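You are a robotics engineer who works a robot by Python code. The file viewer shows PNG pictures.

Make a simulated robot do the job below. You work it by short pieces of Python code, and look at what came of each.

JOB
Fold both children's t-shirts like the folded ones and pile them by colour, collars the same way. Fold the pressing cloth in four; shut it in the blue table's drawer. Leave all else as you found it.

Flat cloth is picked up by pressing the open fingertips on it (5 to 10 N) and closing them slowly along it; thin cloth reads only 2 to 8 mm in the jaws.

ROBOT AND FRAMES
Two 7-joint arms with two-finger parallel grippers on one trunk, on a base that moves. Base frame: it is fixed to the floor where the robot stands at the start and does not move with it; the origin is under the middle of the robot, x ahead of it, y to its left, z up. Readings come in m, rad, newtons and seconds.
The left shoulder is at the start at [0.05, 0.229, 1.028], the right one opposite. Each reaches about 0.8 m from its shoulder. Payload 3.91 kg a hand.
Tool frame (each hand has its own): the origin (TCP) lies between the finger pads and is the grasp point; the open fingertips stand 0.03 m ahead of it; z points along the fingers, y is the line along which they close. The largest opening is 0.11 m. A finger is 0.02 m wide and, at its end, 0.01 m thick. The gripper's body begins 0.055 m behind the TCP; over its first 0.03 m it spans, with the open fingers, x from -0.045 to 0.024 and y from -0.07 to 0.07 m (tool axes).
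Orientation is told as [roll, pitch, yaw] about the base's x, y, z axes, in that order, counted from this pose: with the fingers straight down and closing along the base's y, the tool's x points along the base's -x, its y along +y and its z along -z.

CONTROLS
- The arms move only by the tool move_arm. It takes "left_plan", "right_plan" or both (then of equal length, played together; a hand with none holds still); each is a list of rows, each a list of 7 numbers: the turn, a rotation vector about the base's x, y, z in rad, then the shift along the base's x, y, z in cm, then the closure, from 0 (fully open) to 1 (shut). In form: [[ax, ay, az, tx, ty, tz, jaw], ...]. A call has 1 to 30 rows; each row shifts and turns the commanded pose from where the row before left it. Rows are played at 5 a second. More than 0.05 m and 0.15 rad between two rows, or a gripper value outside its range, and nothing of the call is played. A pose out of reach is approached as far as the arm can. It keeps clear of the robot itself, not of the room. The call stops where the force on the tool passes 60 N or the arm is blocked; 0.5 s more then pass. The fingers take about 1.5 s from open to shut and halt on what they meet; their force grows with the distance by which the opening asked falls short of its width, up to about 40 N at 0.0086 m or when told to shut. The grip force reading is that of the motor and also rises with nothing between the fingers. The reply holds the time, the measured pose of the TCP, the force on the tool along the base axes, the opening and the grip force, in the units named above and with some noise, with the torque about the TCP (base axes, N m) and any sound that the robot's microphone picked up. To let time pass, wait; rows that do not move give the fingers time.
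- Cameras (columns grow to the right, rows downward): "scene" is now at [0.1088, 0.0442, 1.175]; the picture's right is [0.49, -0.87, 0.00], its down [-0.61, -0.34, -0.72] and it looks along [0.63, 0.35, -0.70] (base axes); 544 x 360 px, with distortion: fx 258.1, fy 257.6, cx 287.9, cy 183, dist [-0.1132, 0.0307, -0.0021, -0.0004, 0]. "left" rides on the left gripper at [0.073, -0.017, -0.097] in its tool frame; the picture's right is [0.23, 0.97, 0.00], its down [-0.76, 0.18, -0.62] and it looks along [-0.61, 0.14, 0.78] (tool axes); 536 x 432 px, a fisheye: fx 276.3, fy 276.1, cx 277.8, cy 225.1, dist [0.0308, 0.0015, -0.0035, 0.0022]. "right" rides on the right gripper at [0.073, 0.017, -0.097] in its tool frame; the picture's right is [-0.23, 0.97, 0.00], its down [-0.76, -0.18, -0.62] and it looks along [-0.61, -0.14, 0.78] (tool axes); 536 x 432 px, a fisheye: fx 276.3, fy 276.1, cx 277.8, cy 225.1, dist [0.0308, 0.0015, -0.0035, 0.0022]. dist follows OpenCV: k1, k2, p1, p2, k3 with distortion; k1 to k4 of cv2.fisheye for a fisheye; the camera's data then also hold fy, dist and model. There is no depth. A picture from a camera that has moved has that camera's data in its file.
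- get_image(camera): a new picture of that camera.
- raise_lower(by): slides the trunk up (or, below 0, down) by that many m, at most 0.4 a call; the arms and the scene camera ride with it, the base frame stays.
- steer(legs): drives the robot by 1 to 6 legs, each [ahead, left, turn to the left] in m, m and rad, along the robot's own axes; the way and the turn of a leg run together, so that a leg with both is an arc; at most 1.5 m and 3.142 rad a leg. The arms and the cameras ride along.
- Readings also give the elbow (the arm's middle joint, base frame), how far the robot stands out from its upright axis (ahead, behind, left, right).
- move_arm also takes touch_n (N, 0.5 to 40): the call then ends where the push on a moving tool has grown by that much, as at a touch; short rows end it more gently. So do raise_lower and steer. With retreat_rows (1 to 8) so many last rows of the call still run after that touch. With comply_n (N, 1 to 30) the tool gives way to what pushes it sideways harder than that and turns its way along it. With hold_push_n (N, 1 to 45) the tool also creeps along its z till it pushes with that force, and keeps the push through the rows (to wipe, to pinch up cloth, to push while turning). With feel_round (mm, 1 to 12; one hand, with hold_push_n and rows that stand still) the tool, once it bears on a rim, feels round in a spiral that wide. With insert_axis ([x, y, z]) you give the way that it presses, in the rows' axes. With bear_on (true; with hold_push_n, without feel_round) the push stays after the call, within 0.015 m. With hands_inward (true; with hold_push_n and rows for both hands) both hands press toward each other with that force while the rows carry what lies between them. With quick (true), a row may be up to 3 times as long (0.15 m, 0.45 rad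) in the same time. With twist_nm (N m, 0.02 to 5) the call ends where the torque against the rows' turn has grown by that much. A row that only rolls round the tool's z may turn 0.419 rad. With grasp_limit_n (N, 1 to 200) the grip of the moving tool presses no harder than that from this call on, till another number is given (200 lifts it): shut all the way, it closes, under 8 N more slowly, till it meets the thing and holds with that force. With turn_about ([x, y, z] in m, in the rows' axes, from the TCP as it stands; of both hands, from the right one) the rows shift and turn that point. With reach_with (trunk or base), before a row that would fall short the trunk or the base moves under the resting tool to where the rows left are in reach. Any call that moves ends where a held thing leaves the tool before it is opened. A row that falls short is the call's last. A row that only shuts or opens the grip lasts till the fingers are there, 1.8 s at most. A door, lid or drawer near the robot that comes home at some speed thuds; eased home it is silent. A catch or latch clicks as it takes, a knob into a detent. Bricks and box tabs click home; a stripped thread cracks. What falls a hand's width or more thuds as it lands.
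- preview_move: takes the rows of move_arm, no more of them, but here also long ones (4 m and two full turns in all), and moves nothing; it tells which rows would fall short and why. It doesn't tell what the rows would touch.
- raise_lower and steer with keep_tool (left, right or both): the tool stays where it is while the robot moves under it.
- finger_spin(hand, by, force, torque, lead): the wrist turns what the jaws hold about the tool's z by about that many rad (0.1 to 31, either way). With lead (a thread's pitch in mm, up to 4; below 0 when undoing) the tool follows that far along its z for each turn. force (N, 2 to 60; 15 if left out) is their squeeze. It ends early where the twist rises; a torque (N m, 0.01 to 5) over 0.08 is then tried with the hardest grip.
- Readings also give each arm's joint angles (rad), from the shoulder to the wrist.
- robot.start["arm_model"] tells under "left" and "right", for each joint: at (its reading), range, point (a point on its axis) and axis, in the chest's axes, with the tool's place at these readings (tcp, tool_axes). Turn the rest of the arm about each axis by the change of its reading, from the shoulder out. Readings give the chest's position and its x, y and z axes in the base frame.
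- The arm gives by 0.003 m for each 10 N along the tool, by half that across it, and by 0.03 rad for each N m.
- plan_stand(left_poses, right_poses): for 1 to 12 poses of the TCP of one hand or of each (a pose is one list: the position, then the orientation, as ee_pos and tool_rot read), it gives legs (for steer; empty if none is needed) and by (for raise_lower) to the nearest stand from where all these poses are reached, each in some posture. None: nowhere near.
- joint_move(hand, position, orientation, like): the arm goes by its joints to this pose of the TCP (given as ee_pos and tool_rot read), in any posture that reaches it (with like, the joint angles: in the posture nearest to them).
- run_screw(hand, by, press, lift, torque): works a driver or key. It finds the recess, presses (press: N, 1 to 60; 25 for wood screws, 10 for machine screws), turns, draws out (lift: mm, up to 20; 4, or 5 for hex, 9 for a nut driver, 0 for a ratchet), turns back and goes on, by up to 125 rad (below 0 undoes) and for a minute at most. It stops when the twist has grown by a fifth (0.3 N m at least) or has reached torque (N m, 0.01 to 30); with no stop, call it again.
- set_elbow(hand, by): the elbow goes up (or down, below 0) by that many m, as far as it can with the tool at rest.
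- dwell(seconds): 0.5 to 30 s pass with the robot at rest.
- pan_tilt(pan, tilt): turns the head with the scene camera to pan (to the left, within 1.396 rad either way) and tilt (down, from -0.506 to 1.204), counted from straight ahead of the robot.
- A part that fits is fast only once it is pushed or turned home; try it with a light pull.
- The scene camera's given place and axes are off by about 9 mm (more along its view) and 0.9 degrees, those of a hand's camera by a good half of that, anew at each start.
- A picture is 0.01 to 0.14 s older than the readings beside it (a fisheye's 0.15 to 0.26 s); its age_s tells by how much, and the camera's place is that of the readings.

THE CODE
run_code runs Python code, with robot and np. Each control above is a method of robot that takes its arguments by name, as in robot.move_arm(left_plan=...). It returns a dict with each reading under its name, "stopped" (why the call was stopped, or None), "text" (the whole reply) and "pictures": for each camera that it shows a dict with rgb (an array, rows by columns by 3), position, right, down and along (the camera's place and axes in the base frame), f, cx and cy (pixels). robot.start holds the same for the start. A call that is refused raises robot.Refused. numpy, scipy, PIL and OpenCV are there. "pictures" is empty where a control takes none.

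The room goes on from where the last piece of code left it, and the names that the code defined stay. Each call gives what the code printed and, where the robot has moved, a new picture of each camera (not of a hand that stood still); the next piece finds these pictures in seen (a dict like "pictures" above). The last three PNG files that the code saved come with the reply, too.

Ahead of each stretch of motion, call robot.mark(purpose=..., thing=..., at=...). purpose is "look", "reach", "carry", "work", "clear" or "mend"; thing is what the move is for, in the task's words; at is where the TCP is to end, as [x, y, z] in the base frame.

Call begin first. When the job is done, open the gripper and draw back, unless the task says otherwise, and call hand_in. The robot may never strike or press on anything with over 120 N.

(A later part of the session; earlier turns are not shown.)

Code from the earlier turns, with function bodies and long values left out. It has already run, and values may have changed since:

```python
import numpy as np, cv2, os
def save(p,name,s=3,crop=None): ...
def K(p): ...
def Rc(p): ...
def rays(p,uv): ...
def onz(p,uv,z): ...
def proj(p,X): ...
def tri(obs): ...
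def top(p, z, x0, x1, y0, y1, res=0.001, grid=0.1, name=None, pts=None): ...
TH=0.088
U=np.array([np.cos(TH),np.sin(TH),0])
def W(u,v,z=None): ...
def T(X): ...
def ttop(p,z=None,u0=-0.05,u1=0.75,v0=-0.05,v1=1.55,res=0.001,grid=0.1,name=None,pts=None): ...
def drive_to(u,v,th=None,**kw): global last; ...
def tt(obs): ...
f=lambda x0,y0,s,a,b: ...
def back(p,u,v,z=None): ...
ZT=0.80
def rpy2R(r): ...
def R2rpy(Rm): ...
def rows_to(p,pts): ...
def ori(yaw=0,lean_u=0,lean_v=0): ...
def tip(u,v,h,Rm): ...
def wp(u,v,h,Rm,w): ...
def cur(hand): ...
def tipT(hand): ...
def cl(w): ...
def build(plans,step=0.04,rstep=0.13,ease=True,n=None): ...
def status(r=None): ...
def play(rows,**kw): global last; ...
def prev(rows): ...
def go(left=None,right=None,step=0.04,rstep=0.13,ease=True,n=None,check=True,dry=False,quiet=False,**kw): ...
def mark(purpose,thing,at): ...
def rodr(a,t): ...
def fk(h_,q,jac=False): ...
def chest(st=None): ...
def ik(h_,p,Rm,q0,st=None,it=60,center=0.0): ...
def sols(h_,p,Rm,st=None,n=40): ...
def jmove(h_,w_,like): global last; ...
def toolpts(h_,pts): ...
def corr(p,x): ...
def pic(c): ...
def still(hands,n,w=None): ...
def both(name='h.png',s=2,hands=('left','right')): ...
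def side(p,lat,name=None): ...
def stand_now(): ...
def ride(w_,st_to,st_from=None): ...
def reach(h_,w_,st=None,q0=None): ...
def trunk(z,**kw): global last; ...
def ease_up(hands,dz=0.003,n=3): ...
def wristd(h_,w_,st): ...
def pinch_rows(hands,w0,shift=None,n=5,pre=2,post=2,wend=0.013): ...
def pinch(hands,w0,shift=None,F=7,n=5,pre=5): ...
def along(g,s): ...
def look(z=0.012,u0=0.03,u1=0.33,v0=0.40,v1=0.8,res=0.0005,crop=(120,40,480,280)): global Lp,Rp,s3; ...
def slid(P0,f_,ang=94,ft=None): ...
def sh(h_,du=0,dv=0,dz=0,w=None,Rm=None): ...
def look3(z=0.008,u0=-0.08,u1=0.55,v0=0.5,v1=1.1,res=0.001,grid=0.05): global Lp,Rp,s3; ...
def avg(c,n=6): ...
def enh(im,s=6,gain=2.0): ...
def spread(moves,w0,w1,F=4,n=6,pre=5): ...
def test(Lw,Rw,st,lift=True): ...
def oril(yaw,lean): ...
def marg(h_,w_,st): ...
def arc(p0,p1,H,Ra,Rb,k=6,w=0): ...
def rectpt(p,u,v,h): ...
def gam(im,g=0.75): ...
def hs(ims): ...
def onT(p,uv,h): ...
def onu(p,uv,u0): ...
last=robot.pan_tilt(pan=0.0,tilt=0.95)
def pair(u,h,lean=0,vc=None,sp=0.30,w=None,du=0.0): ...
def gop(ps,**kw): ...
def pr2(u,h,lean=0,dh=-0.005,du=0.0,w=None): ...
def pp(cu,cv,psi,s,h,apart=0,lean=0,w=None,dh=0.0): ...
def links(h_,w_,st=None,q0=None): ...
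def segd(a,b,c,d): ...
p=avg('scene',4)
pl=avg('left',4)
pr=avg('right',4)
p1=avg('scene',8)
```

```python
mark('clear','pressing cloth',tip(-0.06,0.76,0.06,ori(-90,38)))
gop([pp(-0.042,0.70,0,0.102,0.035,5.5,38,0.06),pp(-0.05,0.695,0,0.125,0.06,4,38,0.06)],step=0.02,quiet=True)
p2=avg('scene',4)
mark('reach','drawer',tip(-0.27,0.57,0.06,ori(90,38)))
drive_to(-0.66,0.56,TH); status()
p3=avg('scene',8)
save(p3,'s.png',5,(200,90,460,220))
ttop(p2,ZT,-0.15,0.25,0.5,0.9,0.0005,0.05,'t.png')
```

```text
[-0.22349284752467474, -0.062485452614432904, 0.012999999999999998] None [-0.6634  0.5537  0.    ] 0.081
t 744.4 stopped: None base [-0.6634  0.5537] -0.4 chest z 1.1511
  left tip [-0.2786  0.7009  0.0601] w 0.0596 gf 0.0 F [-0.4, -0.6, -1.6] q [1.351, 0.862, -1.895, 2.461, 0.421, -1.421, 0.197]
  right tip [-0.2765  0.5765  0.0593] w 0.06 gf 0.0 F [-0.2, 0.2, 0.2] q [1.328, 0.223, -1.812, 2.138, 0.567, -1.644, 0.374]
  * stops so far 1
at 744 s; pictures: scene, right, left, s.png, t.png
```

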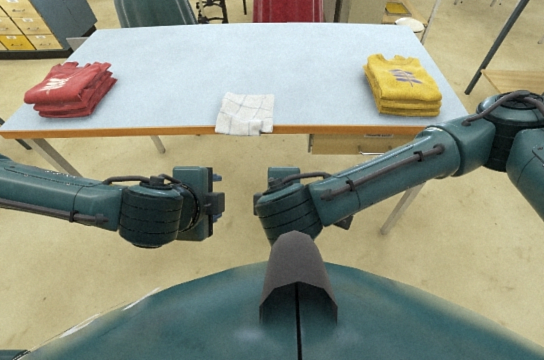

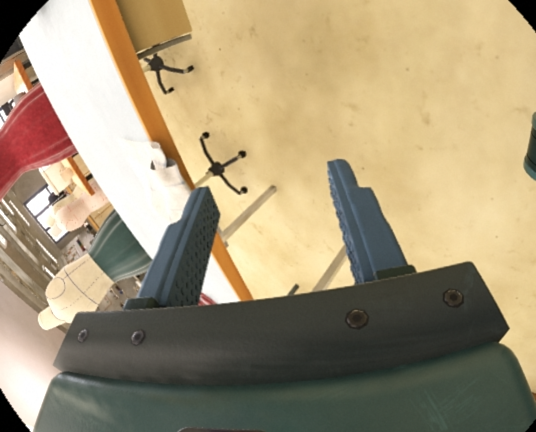

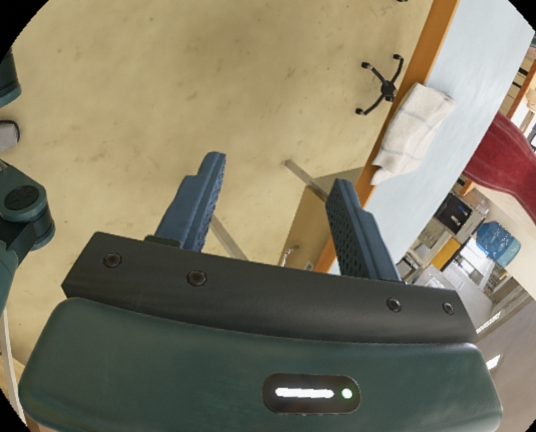

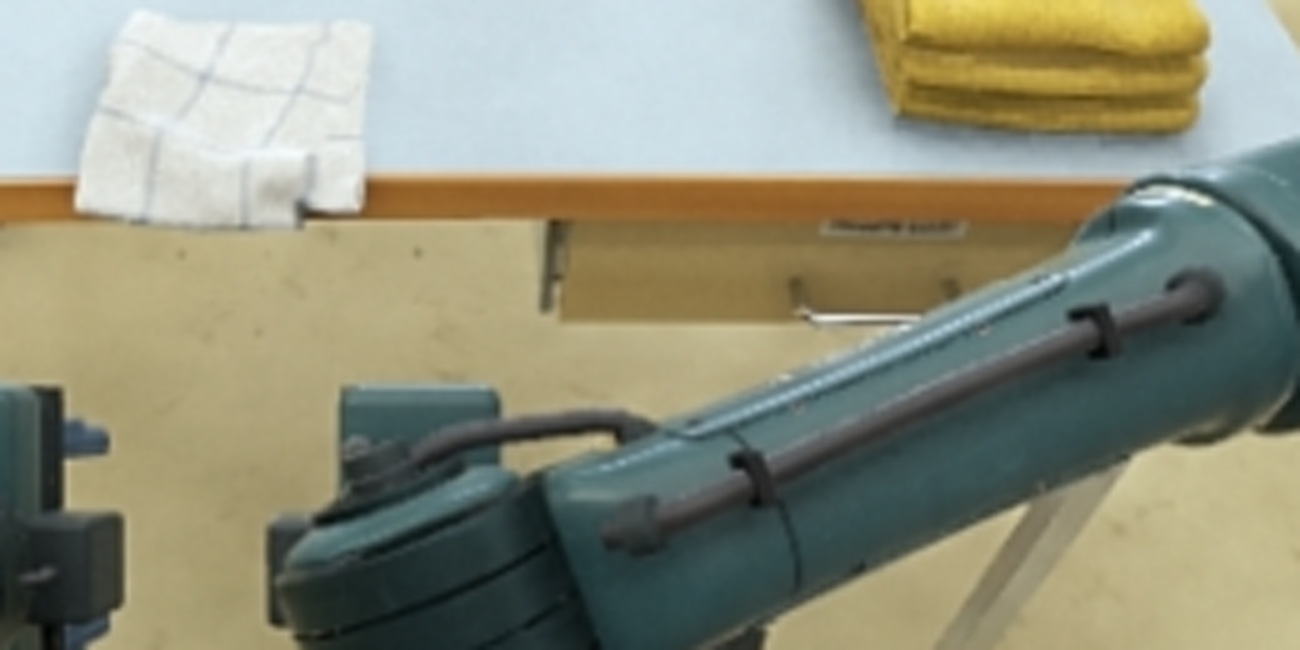

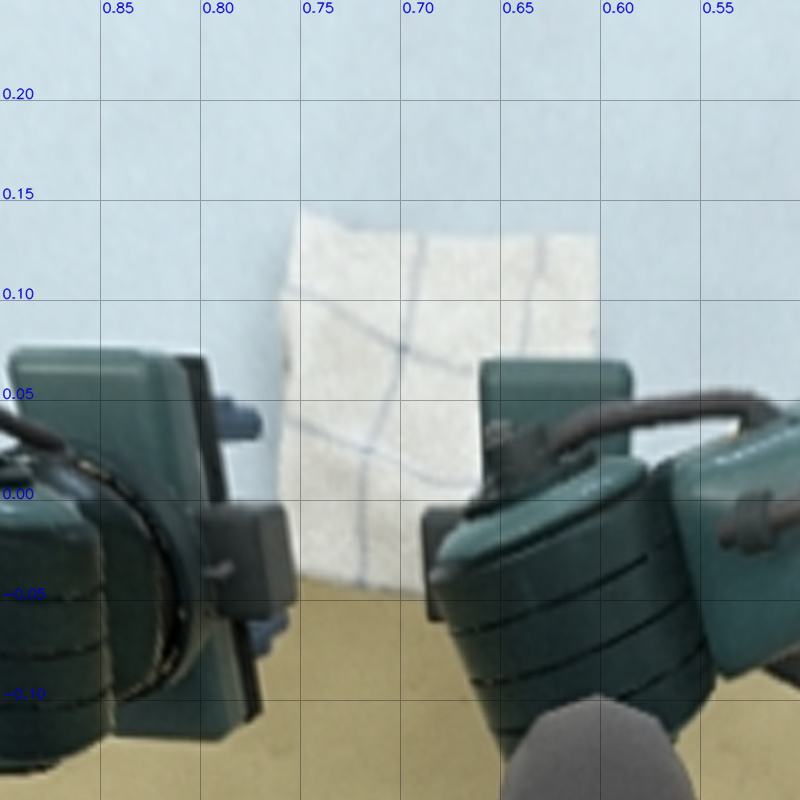

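```python
d=-0.42
for nm,a,b in [('left root',(392,207.8),(359.4,147.4)),('left corner',(396.3,217.8),(362.4,153.8)),('right root',(427.2,207),(390.6,148))]:
    print(nm,tt([(p1,(a[0]+d,a[1]+d)),(p3,(b[0]+d,b[1]+d))]))
print('front bottom-left',onu(p3,[[312,154]],0.01))
for lean in (55,65,75,85):
    Rm=ori(90,lean)
    print(lean,[round(marg('right',(W(u,0.31,0.705),Rm,None),stand_now()),2) for u in(-0.03,-0.15,-0.28,-0.35,-0.4)])
```

```text
left root (array([0.0163, 0.3313, 0.6883]), array([0.0005, 0.0005]))
left corner (array([-0.0177,  0.3295,  0.6952]), array([0.0011, 0.0011]))
right root (array([0.019, 0.227, 0.684]), array([0.0007, 0.0007]))
front bottom-left [[ 0.01   0.48  -0.139]]
55 [np.float64(0.94), np.float64(0.93), np.float64(0.59), np.float64(0.48), np.float64(0.43)]
65 [np.float64(0.92), np.float64(0.94), np.float64(0.67), np.float64(0.57), np.float64(0.54)]
75 [np.float64(0.87), np.float64(0.89), np.float64(0.76), np.float64(0.63), np.float64(0.55)]
85 [np.float64(0.69), np.float64(0.86), np.float64(0.64), np.float64(0.52), np.float64(0.44)]
at 744 s; pictures: none, as the robot has not moved
```

```python
RH=ori(90,75)
mark('reach','drawer',W(-0.025,0.28,0.692))
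go(right=[wp(-0.23,0.43,-0.01,ori(90,55),0.055),wp(-0.16,0.30,-0.075,ori(90,72),0.05),wp(-0.095,0.28,-0.092,RH,0.05)])
pr=avg('right',5); p4=avg('scene',5)
save(pr,'a.png',3,(130,60,450,330))
save(p4,'s.png',6,(290,110,450,210))
```

```text
t 747.4 stopped: None base [-0.6632  0.5571] 0.2 chest z 1.1504
  left tip [-0.279   0.7009  0.06  ] w 0.0596 gf 0.0 F [-0.2, -0.6, -1.4] q [1.353, 0.862, -1.895, 2.463, 0.424, -1.422, 0.197]
  right tip [-0.0952  0.2801 -0.0915] w 0.051 gf 0.1 F [-0.1, 0.7, 0.4] q [1.004, 0.716, -2.11, 1.4, -0.731, -1.042, 0.918]
  * right joints allow a turn about the tool's z of [2.443, -4.014]
  * stops so far 1
at 747 s; pictures: scene, right, a.png, s.png
```

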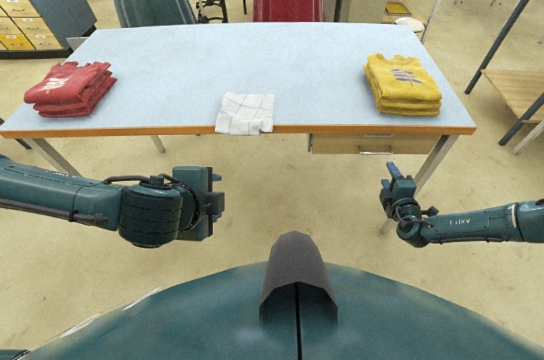

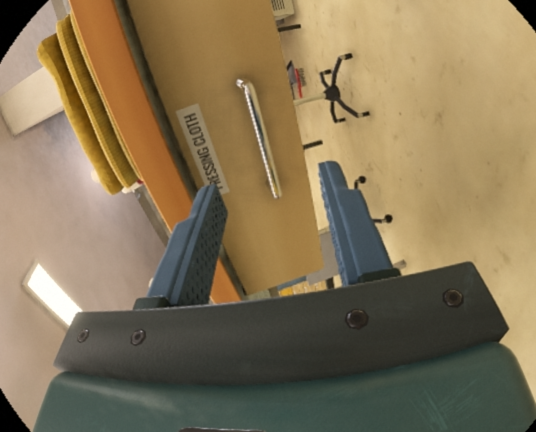

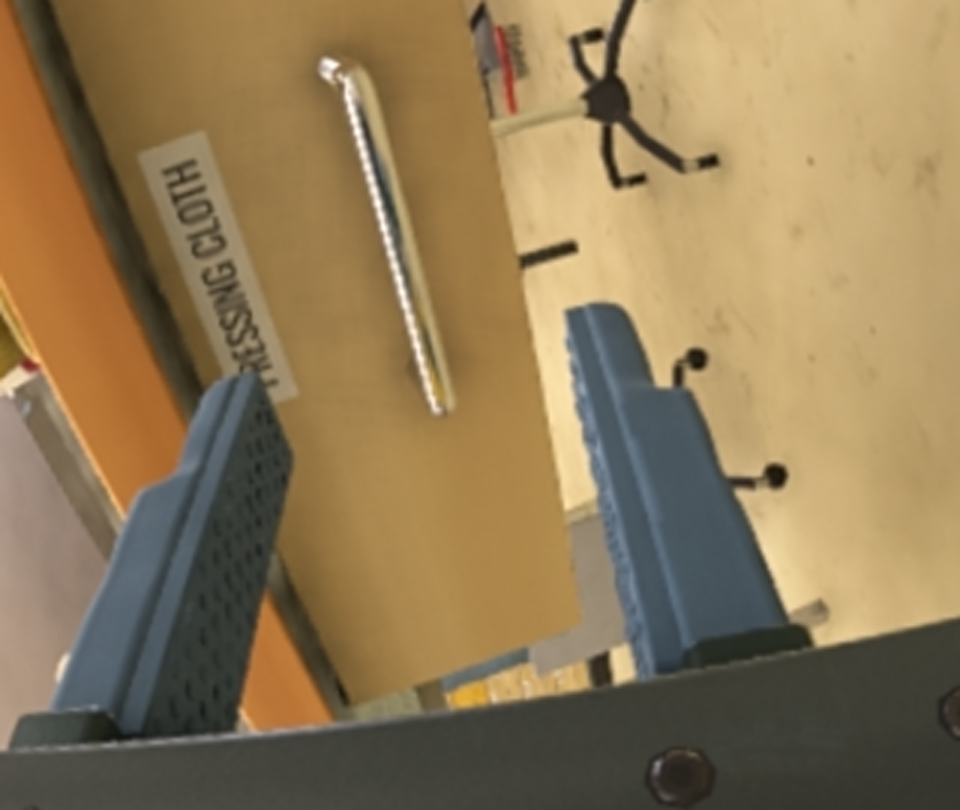

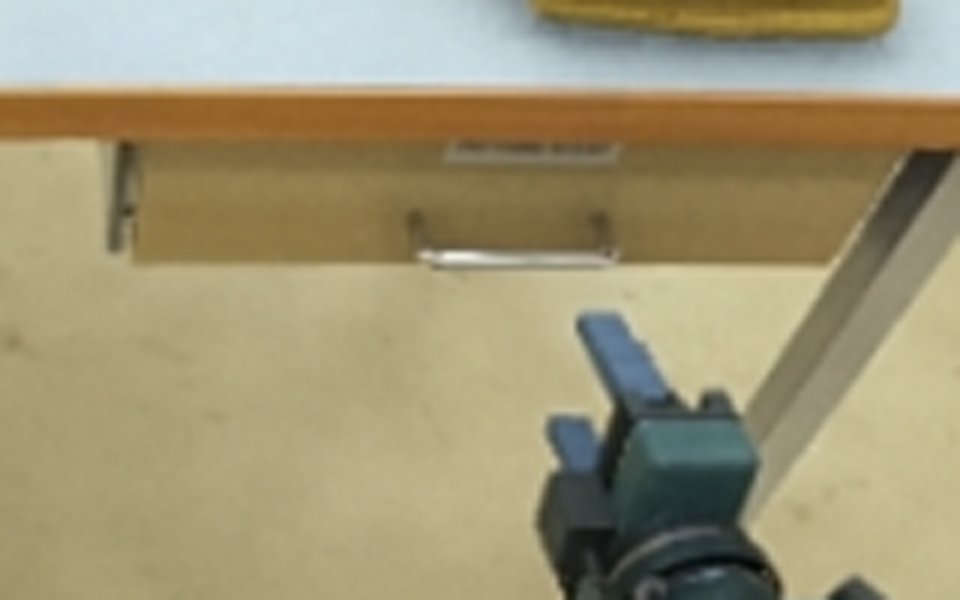

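```python
d1=-0.33
for nm,a,b in [('right corner',(247.3,85),(392,152.8)),('left corner',(277.3,196),(362,153)),('right root',(239.7,83),(389.8,146.7)),('front bl',(324,267.3),(312.2,153.8))]:
    print(nm,tt([(pr,(a[0]+d1,a[1]+d1)),(p4,(b[0]+d,b[1]+d))]))
for u0 in(-0.01,-0.02,-0.03): print(onu(pr,[[247,84.7],[277,195.7]],u0).tolist())
print(onu(pr,[[323.7,267],[247,293.7],[285,60],[146,60]],0.018))
```

```text
right corner (array([-0.0164,  0.2363,  0.6974]), array([0.0019, 0.0019]))
left corner (array([-0.0186,  0.3313,  0.6978]), array([0.0012, 0.0012]))
right root (array([0.0088, 0.2372, 0.6991]), array([0.001, 0.001]))
front bl (array([0.0158, 0.4793, 0.6576]), array([0.0009, 0.0009]))
[[-0.01, 0.239, -0.105], [-0.01, 0.338, -0.104]]
[[-0.02, 0.237, -0.103], [-0.02, 0.332, -0.103]]
[[-0.03, 0.236, -0.102], [-0.03, 0.325, -0.102]]
[[ 0.018  0.481 -0.142]
 [ 0.018  0.479 -0.037]
 [ 0.018  0.231 -0.144]
 [ 0.018  0.196 -0.038]]
at 747 s; pictures: none, as the robot has not moved
```

```python
mark('reach','drawer',tip(-0.004,0.285,-0.107,RH))
go(right=[wp(-0.04,0.285,-0.099,RH,0.04),wp(-0.004,0.285,-0.107,RH,0.036)],step=0.02,quiet=True)
play({'right_plan':[[0,0,0,0,0,0,1.0]]}); status()
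if not last['stopped'] and last['right_grip_width']>0.003:
    mark('work','drawer',tip(-0.22,0.285,-0.107,RH))
    play({'right_plan':[[0,0,0,*map(float,-U*0.5),1.0] for i in range(5)]},touch_n=22,comply_n=6); status()
```

```text
t 749.9 stopped: None base [-0.6632  0.5571] 0.2 chest z 1.1516
  left tip [-0.279   0.7009  0.06  ] w 0.0596 gf 0.1 F [-0.2, -0.7, -1.4] q [1.351, 0.862, -1.897, 2.461, 0.421, -1.421, 0.197]
  right tip [-0.0042  0.2852 -0.1072] w 0.0086 gf 40.1 F [0.1, 0.6, 1.6] q [0.983, 0.476, -2.063, 0.909, -0.754, -0.803, 1.084]
  * left_mean force [-0.16, -0.59, -1.48]
  * right_mean force [-0.07, 0.64, 0.94]
  * right joints allow a turn about the tool's z of [2.094, -4.189]
  * stops so far 1
t 751.3 stopped: None base [-0.6632  0.5571] 0.2 chest z 1.1516
  left tip [-0.2789  0.7009  0.06  ] w 0.0596 gf 0.0 F [-0.2, -0.6, -1.5] q [1.351, 0.862, -1.897, 2.461, 0.421, -1.421, 0.197]
  right tip [-0.029   0.2849 -0.1067] w 0.0086 gf 40.1 F [1.9, 0.6, 0.6] q [0.976, 0.543, -2.058, 1.047, -0.747, -0.874, 1.026]
  * right joints allow a turn about the tool's z of [2.269, -4.189]
  * stops so far 1
at 751 s; pictures: scene, right
```

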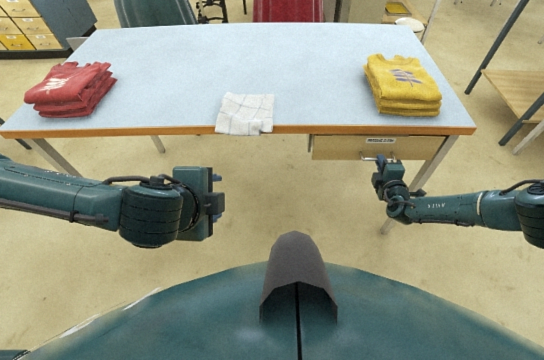

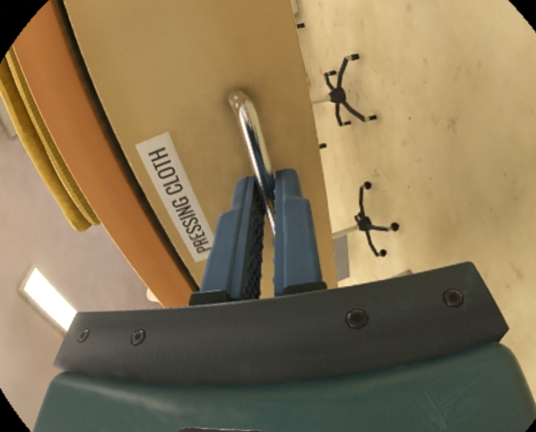

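```python
mark('work','drawer',tip(-0.36,0.285,-0.107,RH))
steps=[0.8,1.5,2,2,2,2,2,2,1.5,1.0]
play({'right_plan':[[0,0,0,*map(float,-U*s_),1.0] for s_ in steps]},comply_n=6); status()
if not last['stopped'] and last['right_force'][0]<10:
    play({'right_plan':[[0,0,0,*map(float,-U*1.0),1.0] for i in range(16)]},touch_n=9,comply_n=6); status()
p5=avg('scene',6); save(p5,'s.png',4,(270,110,530,300))
```

```text
t 753.7 stopped: None base [-0.6632  0.5571] 0.2 chest z 1.1516
  left tip [-0.2789  0.7007  0.0601] w 0.0596 gf 0.1 F [-0.1, -0.7, -1.5] q [1.351, 0.862, -1.897, 2.461, 0.421, -1.421, 0.197]
  right tip [-0.1975  0.282  -0.1072] w 0.0086 gf 40.0 F [2.0, -6.0, 0.6] q [0.812, 0.827, -2.07, 1.607, -0.874, -1.253, 0.853]
  * right joints allow a turn about the tool's z of [2.269, -4.014]
  * stops so far 1
t 758.9 stopped: stopped in row 12 (right hand): the force on the tool changed by as much as was asked; the commanded pose now lies on the row's line, as far along as the tool got base [-0.6633  0.5573] 0.2 chest z 1.1516
  left tip [-0.2788  0.701   0.06  ] w 0.0596 gf 0.0 F [-0.3, -0.6, -1.6] q [1.351, 0.862, -1.897, 2.461, 0.421, -1.421, 0.197]
  right tip [-0.304   0.2803 -0.1076] w 0.0086 gf 39.8 F [2.0, -0.3, 0.4] q [0.63, 0.915, -2.101, 1.773, -1.035, -1.463, 0.82]
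  * right joints allow a turn about the tool's z of [2.269, -4.014]
  * stops so far 1
  * stopped in row 12 (right hand) the force on the tool changed by as much as was asked; the commanded pose now lies on the row's line, as far along as the tool got
at 759 s; pictures: scene, right, s.png
```

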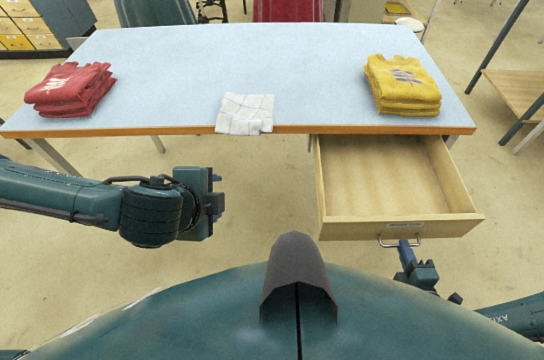

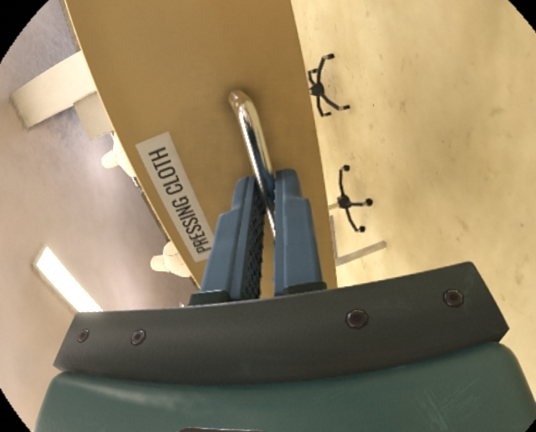

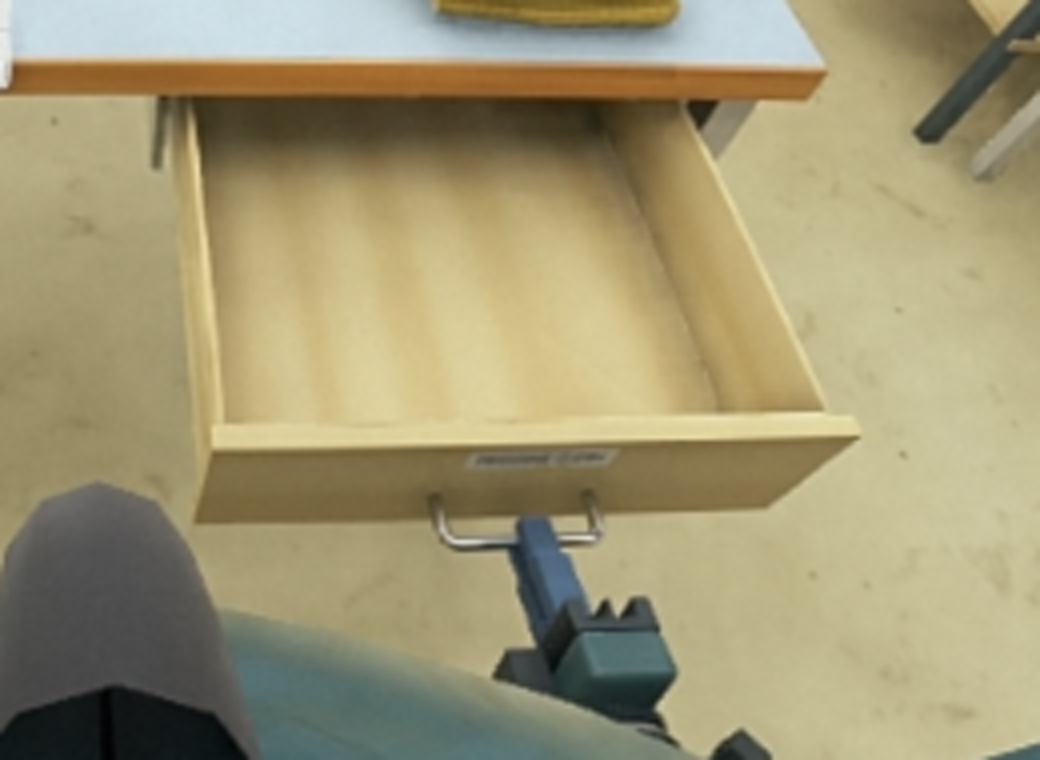

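```python
def F(a,b): return [270+a/4-0.375,110+b/4-0.375]
print('front top outer L,R',onT(p5,[F(213,449),F(860,435)],-0.037).tolist())
print('front top inner L,R',onT(p5,[F(213,426),F(851,416)],-0.037).tolist())
for hh in(-0.045,-0.055):
    print(hh,'side tops inner: L near,far; R near,far',onT(p5,[F(223,424),F(192,102),F(818,410),F(680,104)],hh).tolist(),'box front inner',onT(p5,[F(400,419),F(780,411)],hh).tolist())
for hh in(-0.12,-0.13,-0.14):
    print(hh,'floor right edge',onT(p5,[F(718,408),F(603,125)],hh).tolist())
print('rim',onT(p5,[F(300,60),F(700,65)],0).tolist(),'front bottom',onT(p5,[F(196,523),F(770,507)],-0.143).tolist())
```

```text
front top outer L,R [[-0.287, 0.4781], [-0.284, 0.085]]
front top inner L,R [[-0.2723, 0.4771], [-0.271, 0.0852]]
-0.045 side tops inner: L near,far; R near,far [[-0.2667, 0.4699], [-0.0011, 0.4705], [-0.262, 0.0985], [0.0041, 0.0955]] box front inner [[-0.2641, 0.3651], [-0.2622, 0.1242]]
-0.055 side tops inner: L near,far; R near,far [[-0.2613, 0.4683], [0.0093, 0.4689], [-0.2566, 0.0898], [0.0146, 0.0868]] box front inner [[-0.2587, 0.3615], [-0.2568, 0.1161]]
-0.12 floor right edge [[-0.2179, 0.1088], [0.0556, 0.1099]]
-0.13 floor right edge [[-0.2124, 0.1014], [0.0657, 0.1025]]
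-0.14 floor right edge [[-0.2068, 0.094], [0.0758, 0.0951]]
rim [[-0.0053, 0.3993], [-0.0022, 0.104]] front bottom [[-0.2868, 0.4772], [-0.2831, 0.0811]]
at 759 s; pictures: none, as the robot has not moved
```

```python
fin=pp(-0.085,0.70,0,0.112,0.012,6,80,0.07)
Rw=[wp(-0.343,0.28,-0.098,RH,0.04),wp(-0.345,0.285,-0.03,ori(90,72),0.04),wp(-0.30,0.35,0.05,ori(90,72),0.05),wp(-0.19,0.53,0.055,ori(90,76),0.065),fin[1]]
l0=cur('left')
Lw=[(l0[0],l0[1],0.06),wp(-0.27,0.71,0.06,ori(-90,42),0.06),wp(-0.23,0.73,0.055,ori(-90,54),0.065),wp(-0.16,0.755,0.04,ori(-90,68),0.07),fin[0]]
qa,qb=last['left_joint angles'],last['right_joint angles']
for a,b in zip(Lw,Rw):
    A,qa,ea=links('left',a,None,qa); B,qb,eb=links('right',b,None,qb)
    print(np.round(qa,2),np.round(qb,2),round(ea,4),round(eb,4),'R elbow',np.round(B[1],2),'wrist',np.round(B[2],2),'ww %.3f'%np.linalg.norm(A[2]-B[2]))
go(left=Lw,right=Rw,dry=True)
print(onT(p5,[[215.5,132],[260,135.5],[272.5,132]],0.0))
```

```text
[ 1.19  0.89 -1.73  2.46  0.4  -1.46  0.1 ] [ 0.21  1.02 -1.66  1.85 -1.24 -1.34  0.72] 0.0001 0.0 R elbow [-0.58  0.07  0.98] wrist [-0.56  0.28  0.76] ww 0.534
[ 1.07  0.87 -1.66  2.45  0.27 -1.56  0.05] [ 0.09  1.18 -1.46  2.16 -1.16 -1.27  0.52] 0.0001 0.0 R elbow [-0.6   0.05  1.02] wrist [-0.55  0.28  0.84] ww 0.484
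[ 0.88  0.94 -1.56  2.36 -0.06 -1.42  0.  ] [ 0.12  1.05 -1.25  2.41 -0.89 -1.3   0.08] 0.0 0.0001 R elbow [-0.59  0.07  0.98] wrist [-0.51  0.35  0.92] ww 0.399
[ 0.71  0.93 -1.44  2.1  -0.4  -1.16  0.08] [ 0.3   0.3  -1.14  1.93 -0.84 -1.28 -0.29] 0.0 0.0 R elbow [-0.51  0.25  0.87] wrist [-0.4   0.53  0.91] ww 0.229
[ 0.62  0.8  -1.33  1.7  -0.81 -0.83  0.35] [ 0.55 -0.05 -1.2   1.22 -0.92 -0.99  0.01] 0.0 0.0 R elbow [-0.44  0.36  0.89] wrist [-0.3   0.62  0.85] ww 0.158
18 every row is in reach
[[-0.0351  0.7546]
 [-0.0497  0.6318]
 [-0.0363  0.5989]]
at 759 s; pictures: scene
```

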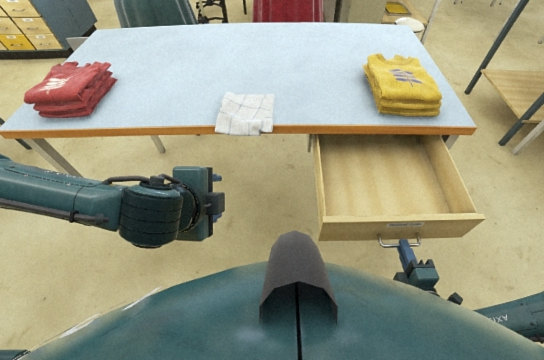

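```python
mark('clear','drawer',tip(-0.343,0.28,-0.098,RH))
play({'right_plan':[[0,0,0,0,0,0,cl(0.04)]]})
mark('reach','pressing cloth',fin[1][0])
go(left=Lw,right=Rw,step=0.035)
print(T(last['right_elbow']))
p6=avg('scene',5); pl=avg('left',5); pr=avg('right',5)
save(pl,'a.png',4,(170,70,400,290))
save(gam(pr['rgb'],1.8),'b.png',4,(150,70,380,290))
save(p6,'s.png',6,(190,80,310,180))
```

```text
t 763.7 stopped: None base [-0.6632  0.5571] 0.2 chest z 1.1517
  left tip [-0.0849  0.7557  0.0117] w 0.0686 gf 0.1 F [-0.1, -1.2, -1.7] q [1.131, 0.763, -2.023, 1.698, -0.679, -1.08, 0.677]
  right tip [-0.0852  0.644   0.0127] w 0.07 gf 0.1 F [-0.1, 0.1, 0.6] q [0.909, -0.007, -1.73, 1.216, -0.529, -1.241, 0.312]
  * left joints allow a turn about the tool's z of [4.014, -5.061]
  * right joints allow a turn about the tool's z of [2.967, -3.84]
  * stops so far 1
[-0.3698  0.3499  0.9591]
at 764 s; pictures: scene, right, left, a.png, b.png, s.png
```

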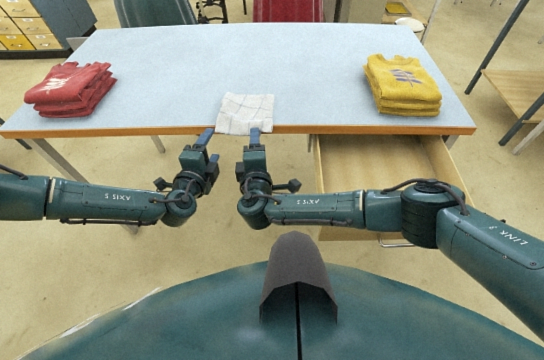

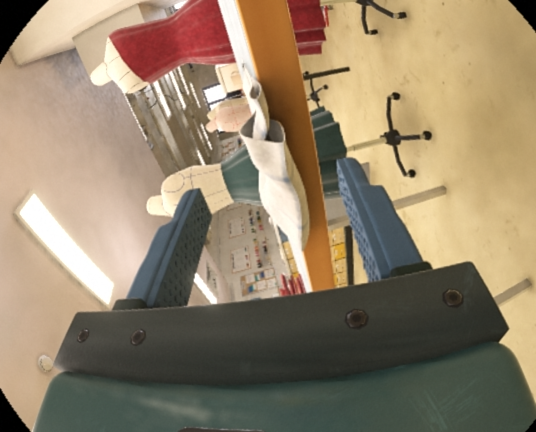

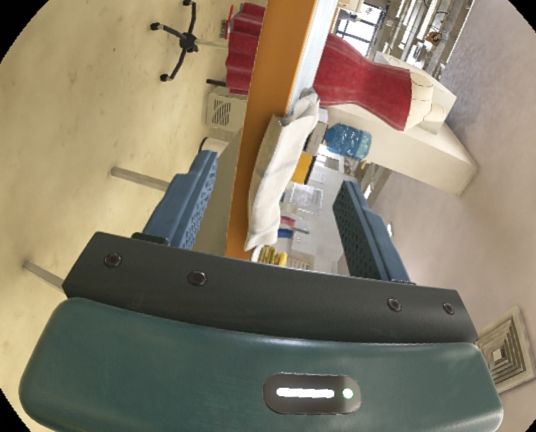

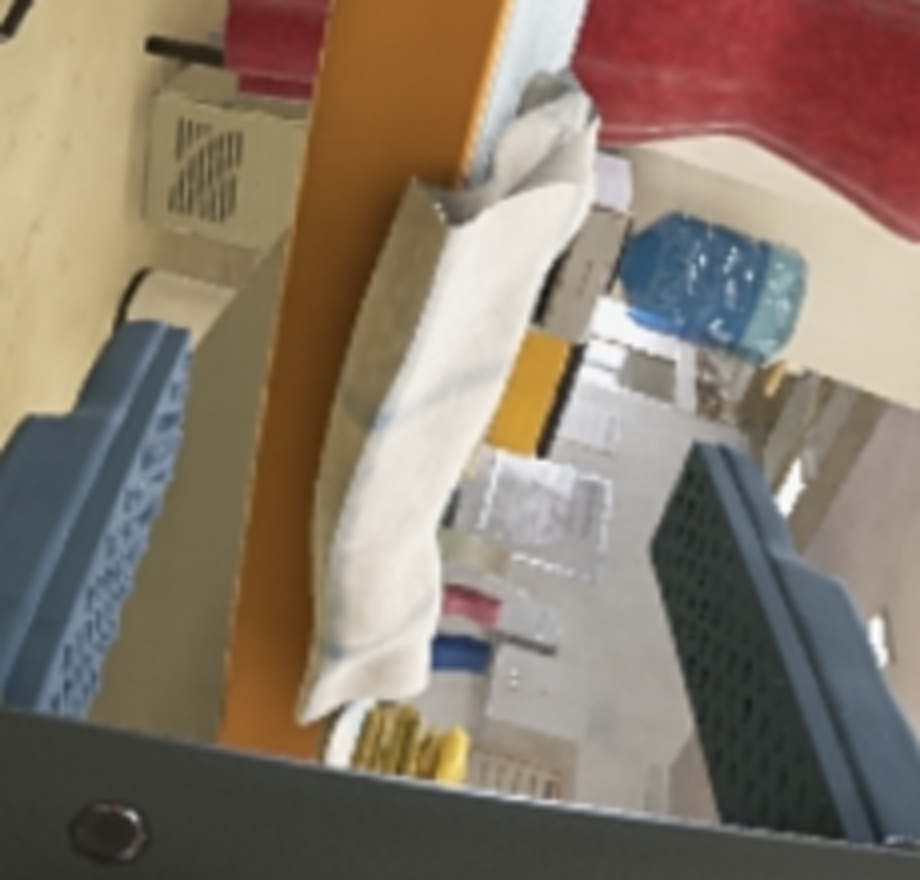

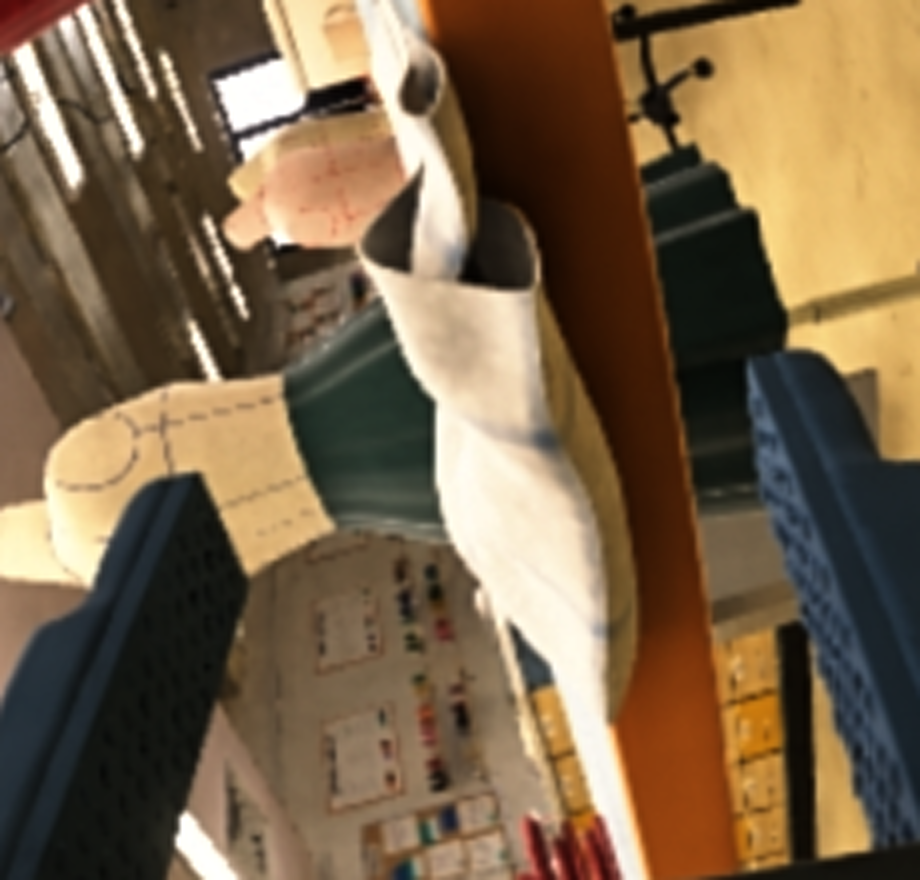

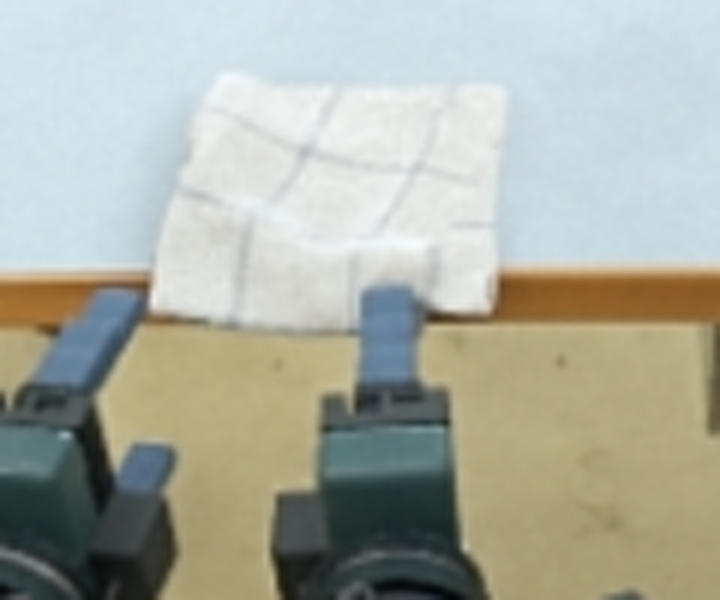

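```python
e=-0.375
def m_(a): return (a[0]+e,a[1]+e)
print('left corner',tt([(pl,m_((281.3,125.5))),(p6,m_((215,131.3)))]))
print('left corner low',tt([(pl,m_((273.8,115))),(pr,m_((303,250)))]))
print('outer right front',tt([(pr,m_((283.8,142))),(pl,m_((245.8,250)))]))
print('hump',tt([(pr,m_((240.5,132.5))),(pl,m_((277,242.5)))]))
print('inner right',tt([(pr,m_((256.3,98))),(p6,m_((272.2,132)))]))
print('line1',tt([(pl,m_((170+382/4,70+428/4))),(pr,m_((150+603/4,70+630/4)))]),'line2',tt([(pl,m_((170+330/4,70+655/4))),(pr,m_((150+552/4,70+440/4)))]))
print('rim bottom edge L',onT(pl,[m_((170+328/4,70+5/4)),m_((170+228/4,70+700/4))],-0.03).tolist(),'top',onT(pl,[m_((170+508/4,70+5/4))],0).tolist())
print('rim bottom edge R',onT(pr,[m_((150+606/4,70+5/4)),m_((150+730/4,70+800/4))],-0.03).tolist(),'top',onT(pr,[m_((150+420/4,70+5/4)),m_((150+635/4,70+800/4))],0).tolist())
for u0 in(0.0,-0.005,-0.01):
    print(u0,onu(pl,[m_((170+328/4,70+5/4)),m_((170+508/4,70+5/4))],u0).tolist(),onu(pr,[m_((150+606/4,70+5/4)),m_((150+420/4,70+5/4))],u0).tolist())
```

```text
left corner (array([-0.0263,  0.7605,  0.7978]), array([0.0018, 0.0018]))
left corner low (array([-0.0251,  0.7677,  0.7961]), array([0.0042, 0.0042]))
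outer right front (array([-0.0432,  0.6415,  0.7969]), array([0.0005, 0.0005]))
hump (array([-0.0178,  0.6374,  0.8227]), array([0.0012, 0.0012]))
inner right (array([-0.044 ,  0.6042,  0.8066]), array([0.0044, 0.0044]))
line1 (array([-0.0382,  0.7234,  0.7985]), array([0., 0.])) line2 (array([-0.0461,  0.6686,  0.8001]), array([0.0001, 0.0001]))
rim bottom edge L [[-0.0237, 0.7941], [-0.003, 0.5912]] top [[-0.0324, 0.804]]
rim bottom edge R [[-0.0132, 0.6077], [-0.0082, 0.8391]] top [[-0.0104, 0.6002], [-0.0325, 0.7912]]
0.0 [[-0.0, 0.788, -0.036], [0.0, 0.797, -0.003]] [[-0.0, 0.611, -0.033], [0.0, 0.602, -0.001]]
-0.005 [[-0.005, 0.789, -0.035], [-0.005, 0.798, -0.002]] [[-0.005, 0.61, -0.032], [-0.005, 0.601, -0.0]]
-0.01 [[-0.01, 0.791, -0.033], [-0.01, 0.799, -0.002]] [[-0.01, 0.608, -0.031], [-0.01, 0.6, -0.0]]
at 764 s; pictures: none, as the robot has not moved
```

```python
mark('reach','pressing cloth',tip(-0.012,0.745,0.005,ori(-90,80)))
gop([pp(-0.05,0.696,0,0.102,0.008,7,80,0.068),pp(-0.0125,0.6955,0,0.099,0.005,7,80,0.062)],step=0.015,quiet=True)
rows={k+'_plan':[[0,0,0,0,0,0,cl(w_)] for w_ in (0.05,0.038,0.026,0.014,0,0,0)] for k in('left','right')}
play(rows); status()
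pl=avg('left',3); pr=avg('right',3)
save(pl,'a.png',4,(190,90,380,270))
save(gam(pr['rgb'],1.8),'b.png',4,(170,70,360,270))
```

```text
t 777.0 stopped: None base [-0.6632  0.5571] 0.2 chest z 1.1519
  left tip [-0.0125  0.7452  0.0054] w 0.0116 gf 39.1 F [0.0, -1.4, -1.8] q [1.15, 0.613, -1.986, 1.395, -0.667, -0.908, 0.768]
  right tip [-0.0129  0.6457  0.0045] w 0.0034 gf 4.9 F [0.0, 0.9, 1.1] q [0.967, -0.122, -1.73, 0.848, -0.52, -0.969, 0.429]
  * left_mean force [-0.18, -1.36, -1.81]
  * right_mean force [-0.09, 0.76, 0.76]
  * left joints allow a turn about the tool's z of [4.014, -5.061]
  * right joints allow a turn about the tool's z of [2.967, -3.84]
  * stops so far 1
at 777 s; pictures: scene, right, left, a.png, b.png
```

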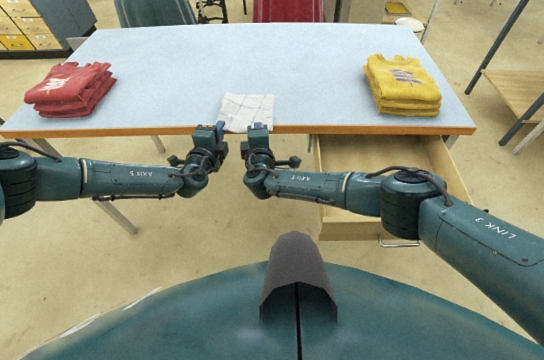

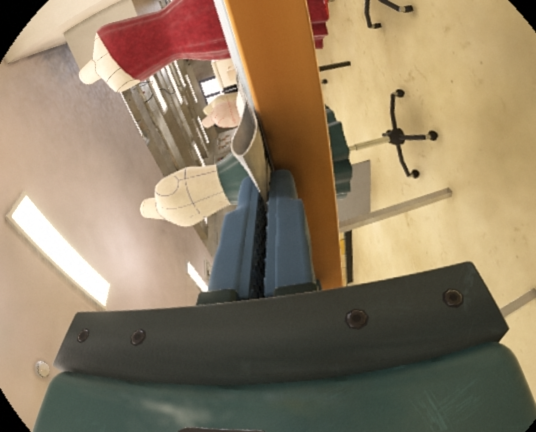

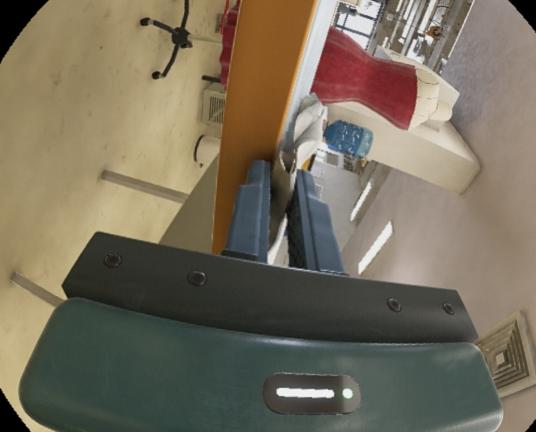

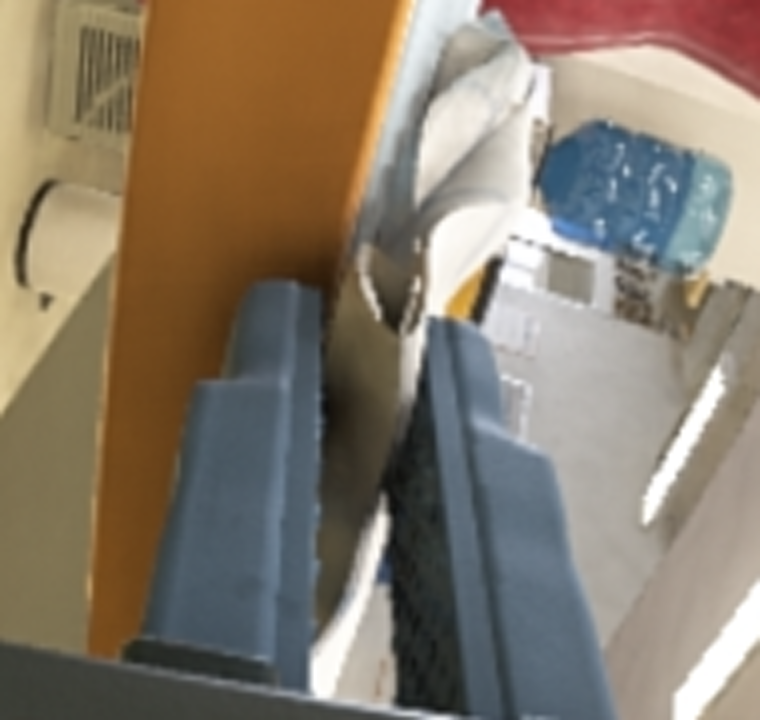

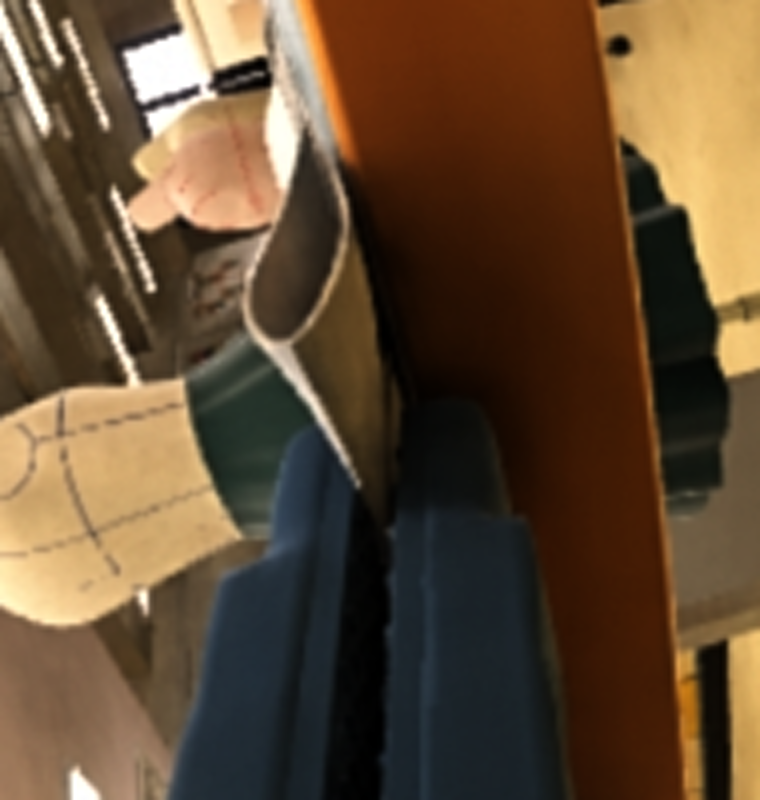

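```python
last=robot.dwell(seconds=0.6); status()
pl=avg('left',3); pr=avg('right',3)
save(pl,'a.png',4,(190,90,380,270))
save(gam(pr['rgb'],1.2),'b.png',4,(170,70,360,270))
p7=avg('scene',5); save(p7,'s.png',6,(190,80,310,180))
```

```text
t 777.6 stopped: None base [-0.6632  0.5571] 0.2 chest z 1.1519
  left tip [-0.0125  0.7452  0.0054] w 0.0116 gf 39.1 F [-0.2, -1.4, -1.7] q [1.15, 0.613, -1.986, 1.395, -0.667, -0.908, 0.768]
  right tip [-0.0129  0.6457  0.0045] w 0.0034 gf 5.1 F [-0.1, 0.8, 1.0] q [0.967, -0.122, -1.73, 0.848, -0.52, -0.969, 0.429]
  * left_mean force [-0.12, -1.45, -1.79]
  * right_mean force [-0.07, 0.9, 0.99]
  * stops so far 1
at 778 s; pictures: scene, a.png, b.png, s.png
```

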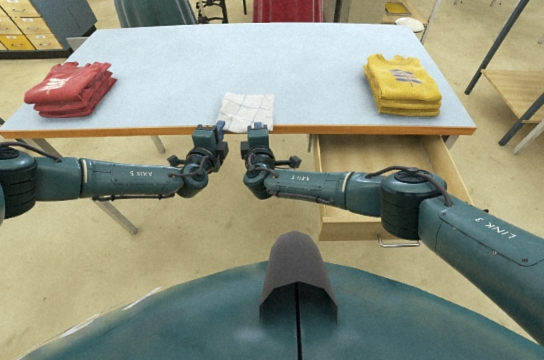

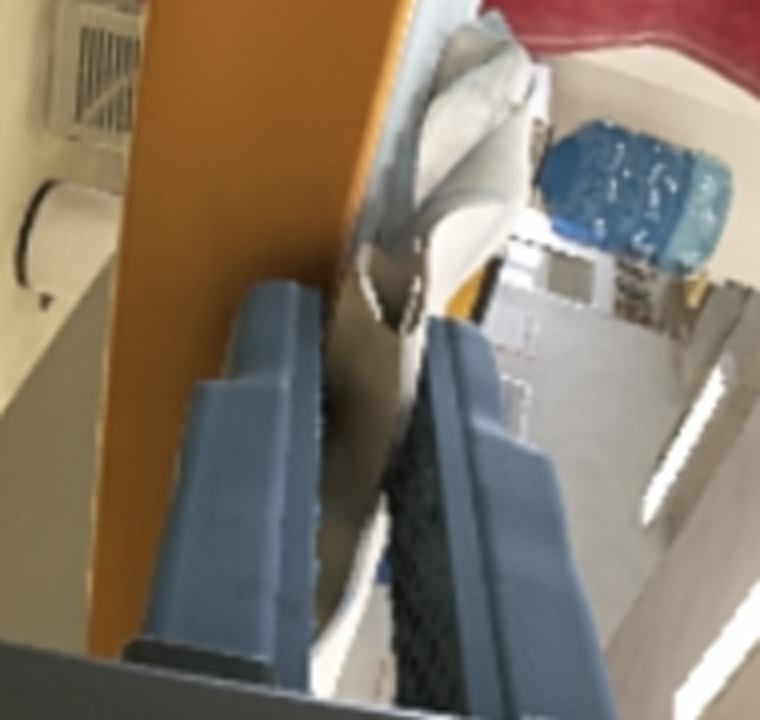

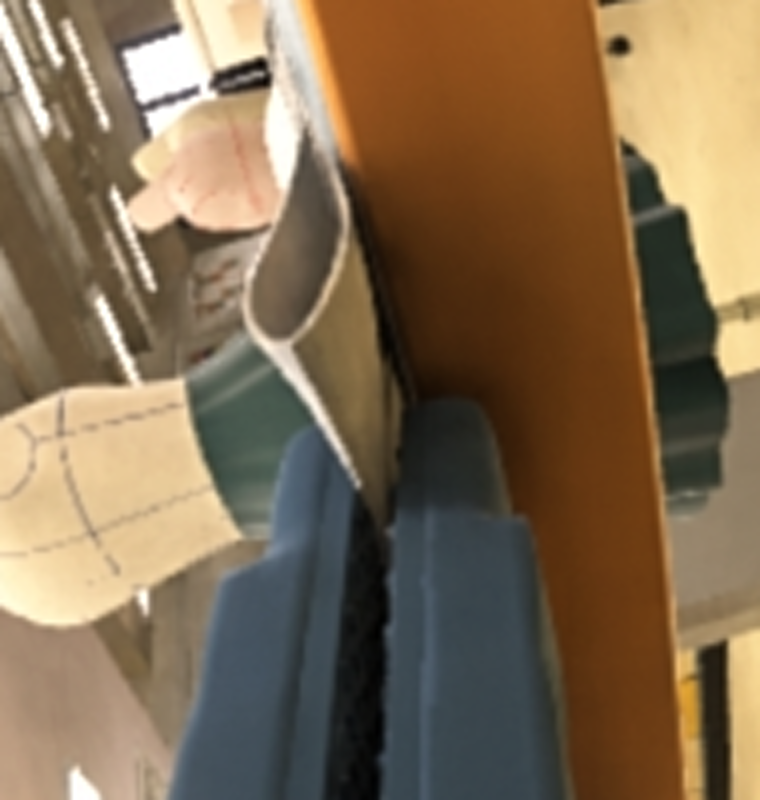

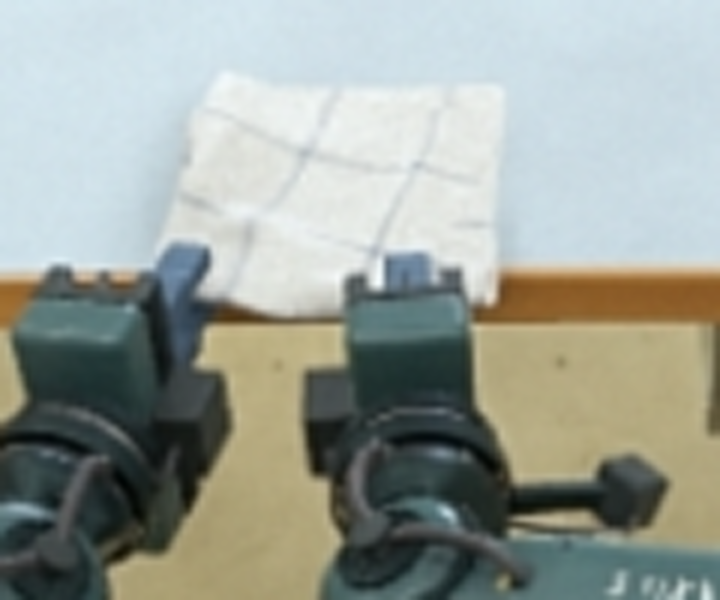

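```python
mark('carry','pressing cloth',tip(-0.03,0.745,0.185,ori(-90,20)))
gop([pp(-0.011,0.6955,0,0.099,0.025,7,76),pp(-0.008,0.6955,0,0.099,0.055,7,64)],step=0.015,rstep=0.1)
pl=avg('left',3); pr=avg('right',3)
save(pl,'a.png',4,(190,70,400,270))
save(gam(pr['rgb'],1.5),'b.png',4,(150,60,360,270))
p7=avg('scene',5); save(p7,'s.png',6,(190,70,310,170))
```

```text
t 779.1 stopped: None base [-0.6632  0.5571] 0.2 chest z 1.1518
  left tip [-0.0087  0.745   0.0549] w 0.0116 gf 39.5 F [-0.2, -1.1, -1.9] q [1.429, 0.698, -2.032, 1.597, -0.065, -0.726, 0.394]
  right tip [-0.0077  0.6458  0.0548] w 0.0032 gf 5.3 F [-0.3, 0.9, 0.3] q [1.107, -0.03, -1.555, 1.103, -0.003, -1.014, -0.012]
  * left joints allow a turn about the tool's z of [3.84, -4.712]
  * right joints allow a turn about the tool's z of [3.316, -3.665]
  * stops so far 1
at 779 s; pictures: scene, right, left, a.png, b.png, s.png
```

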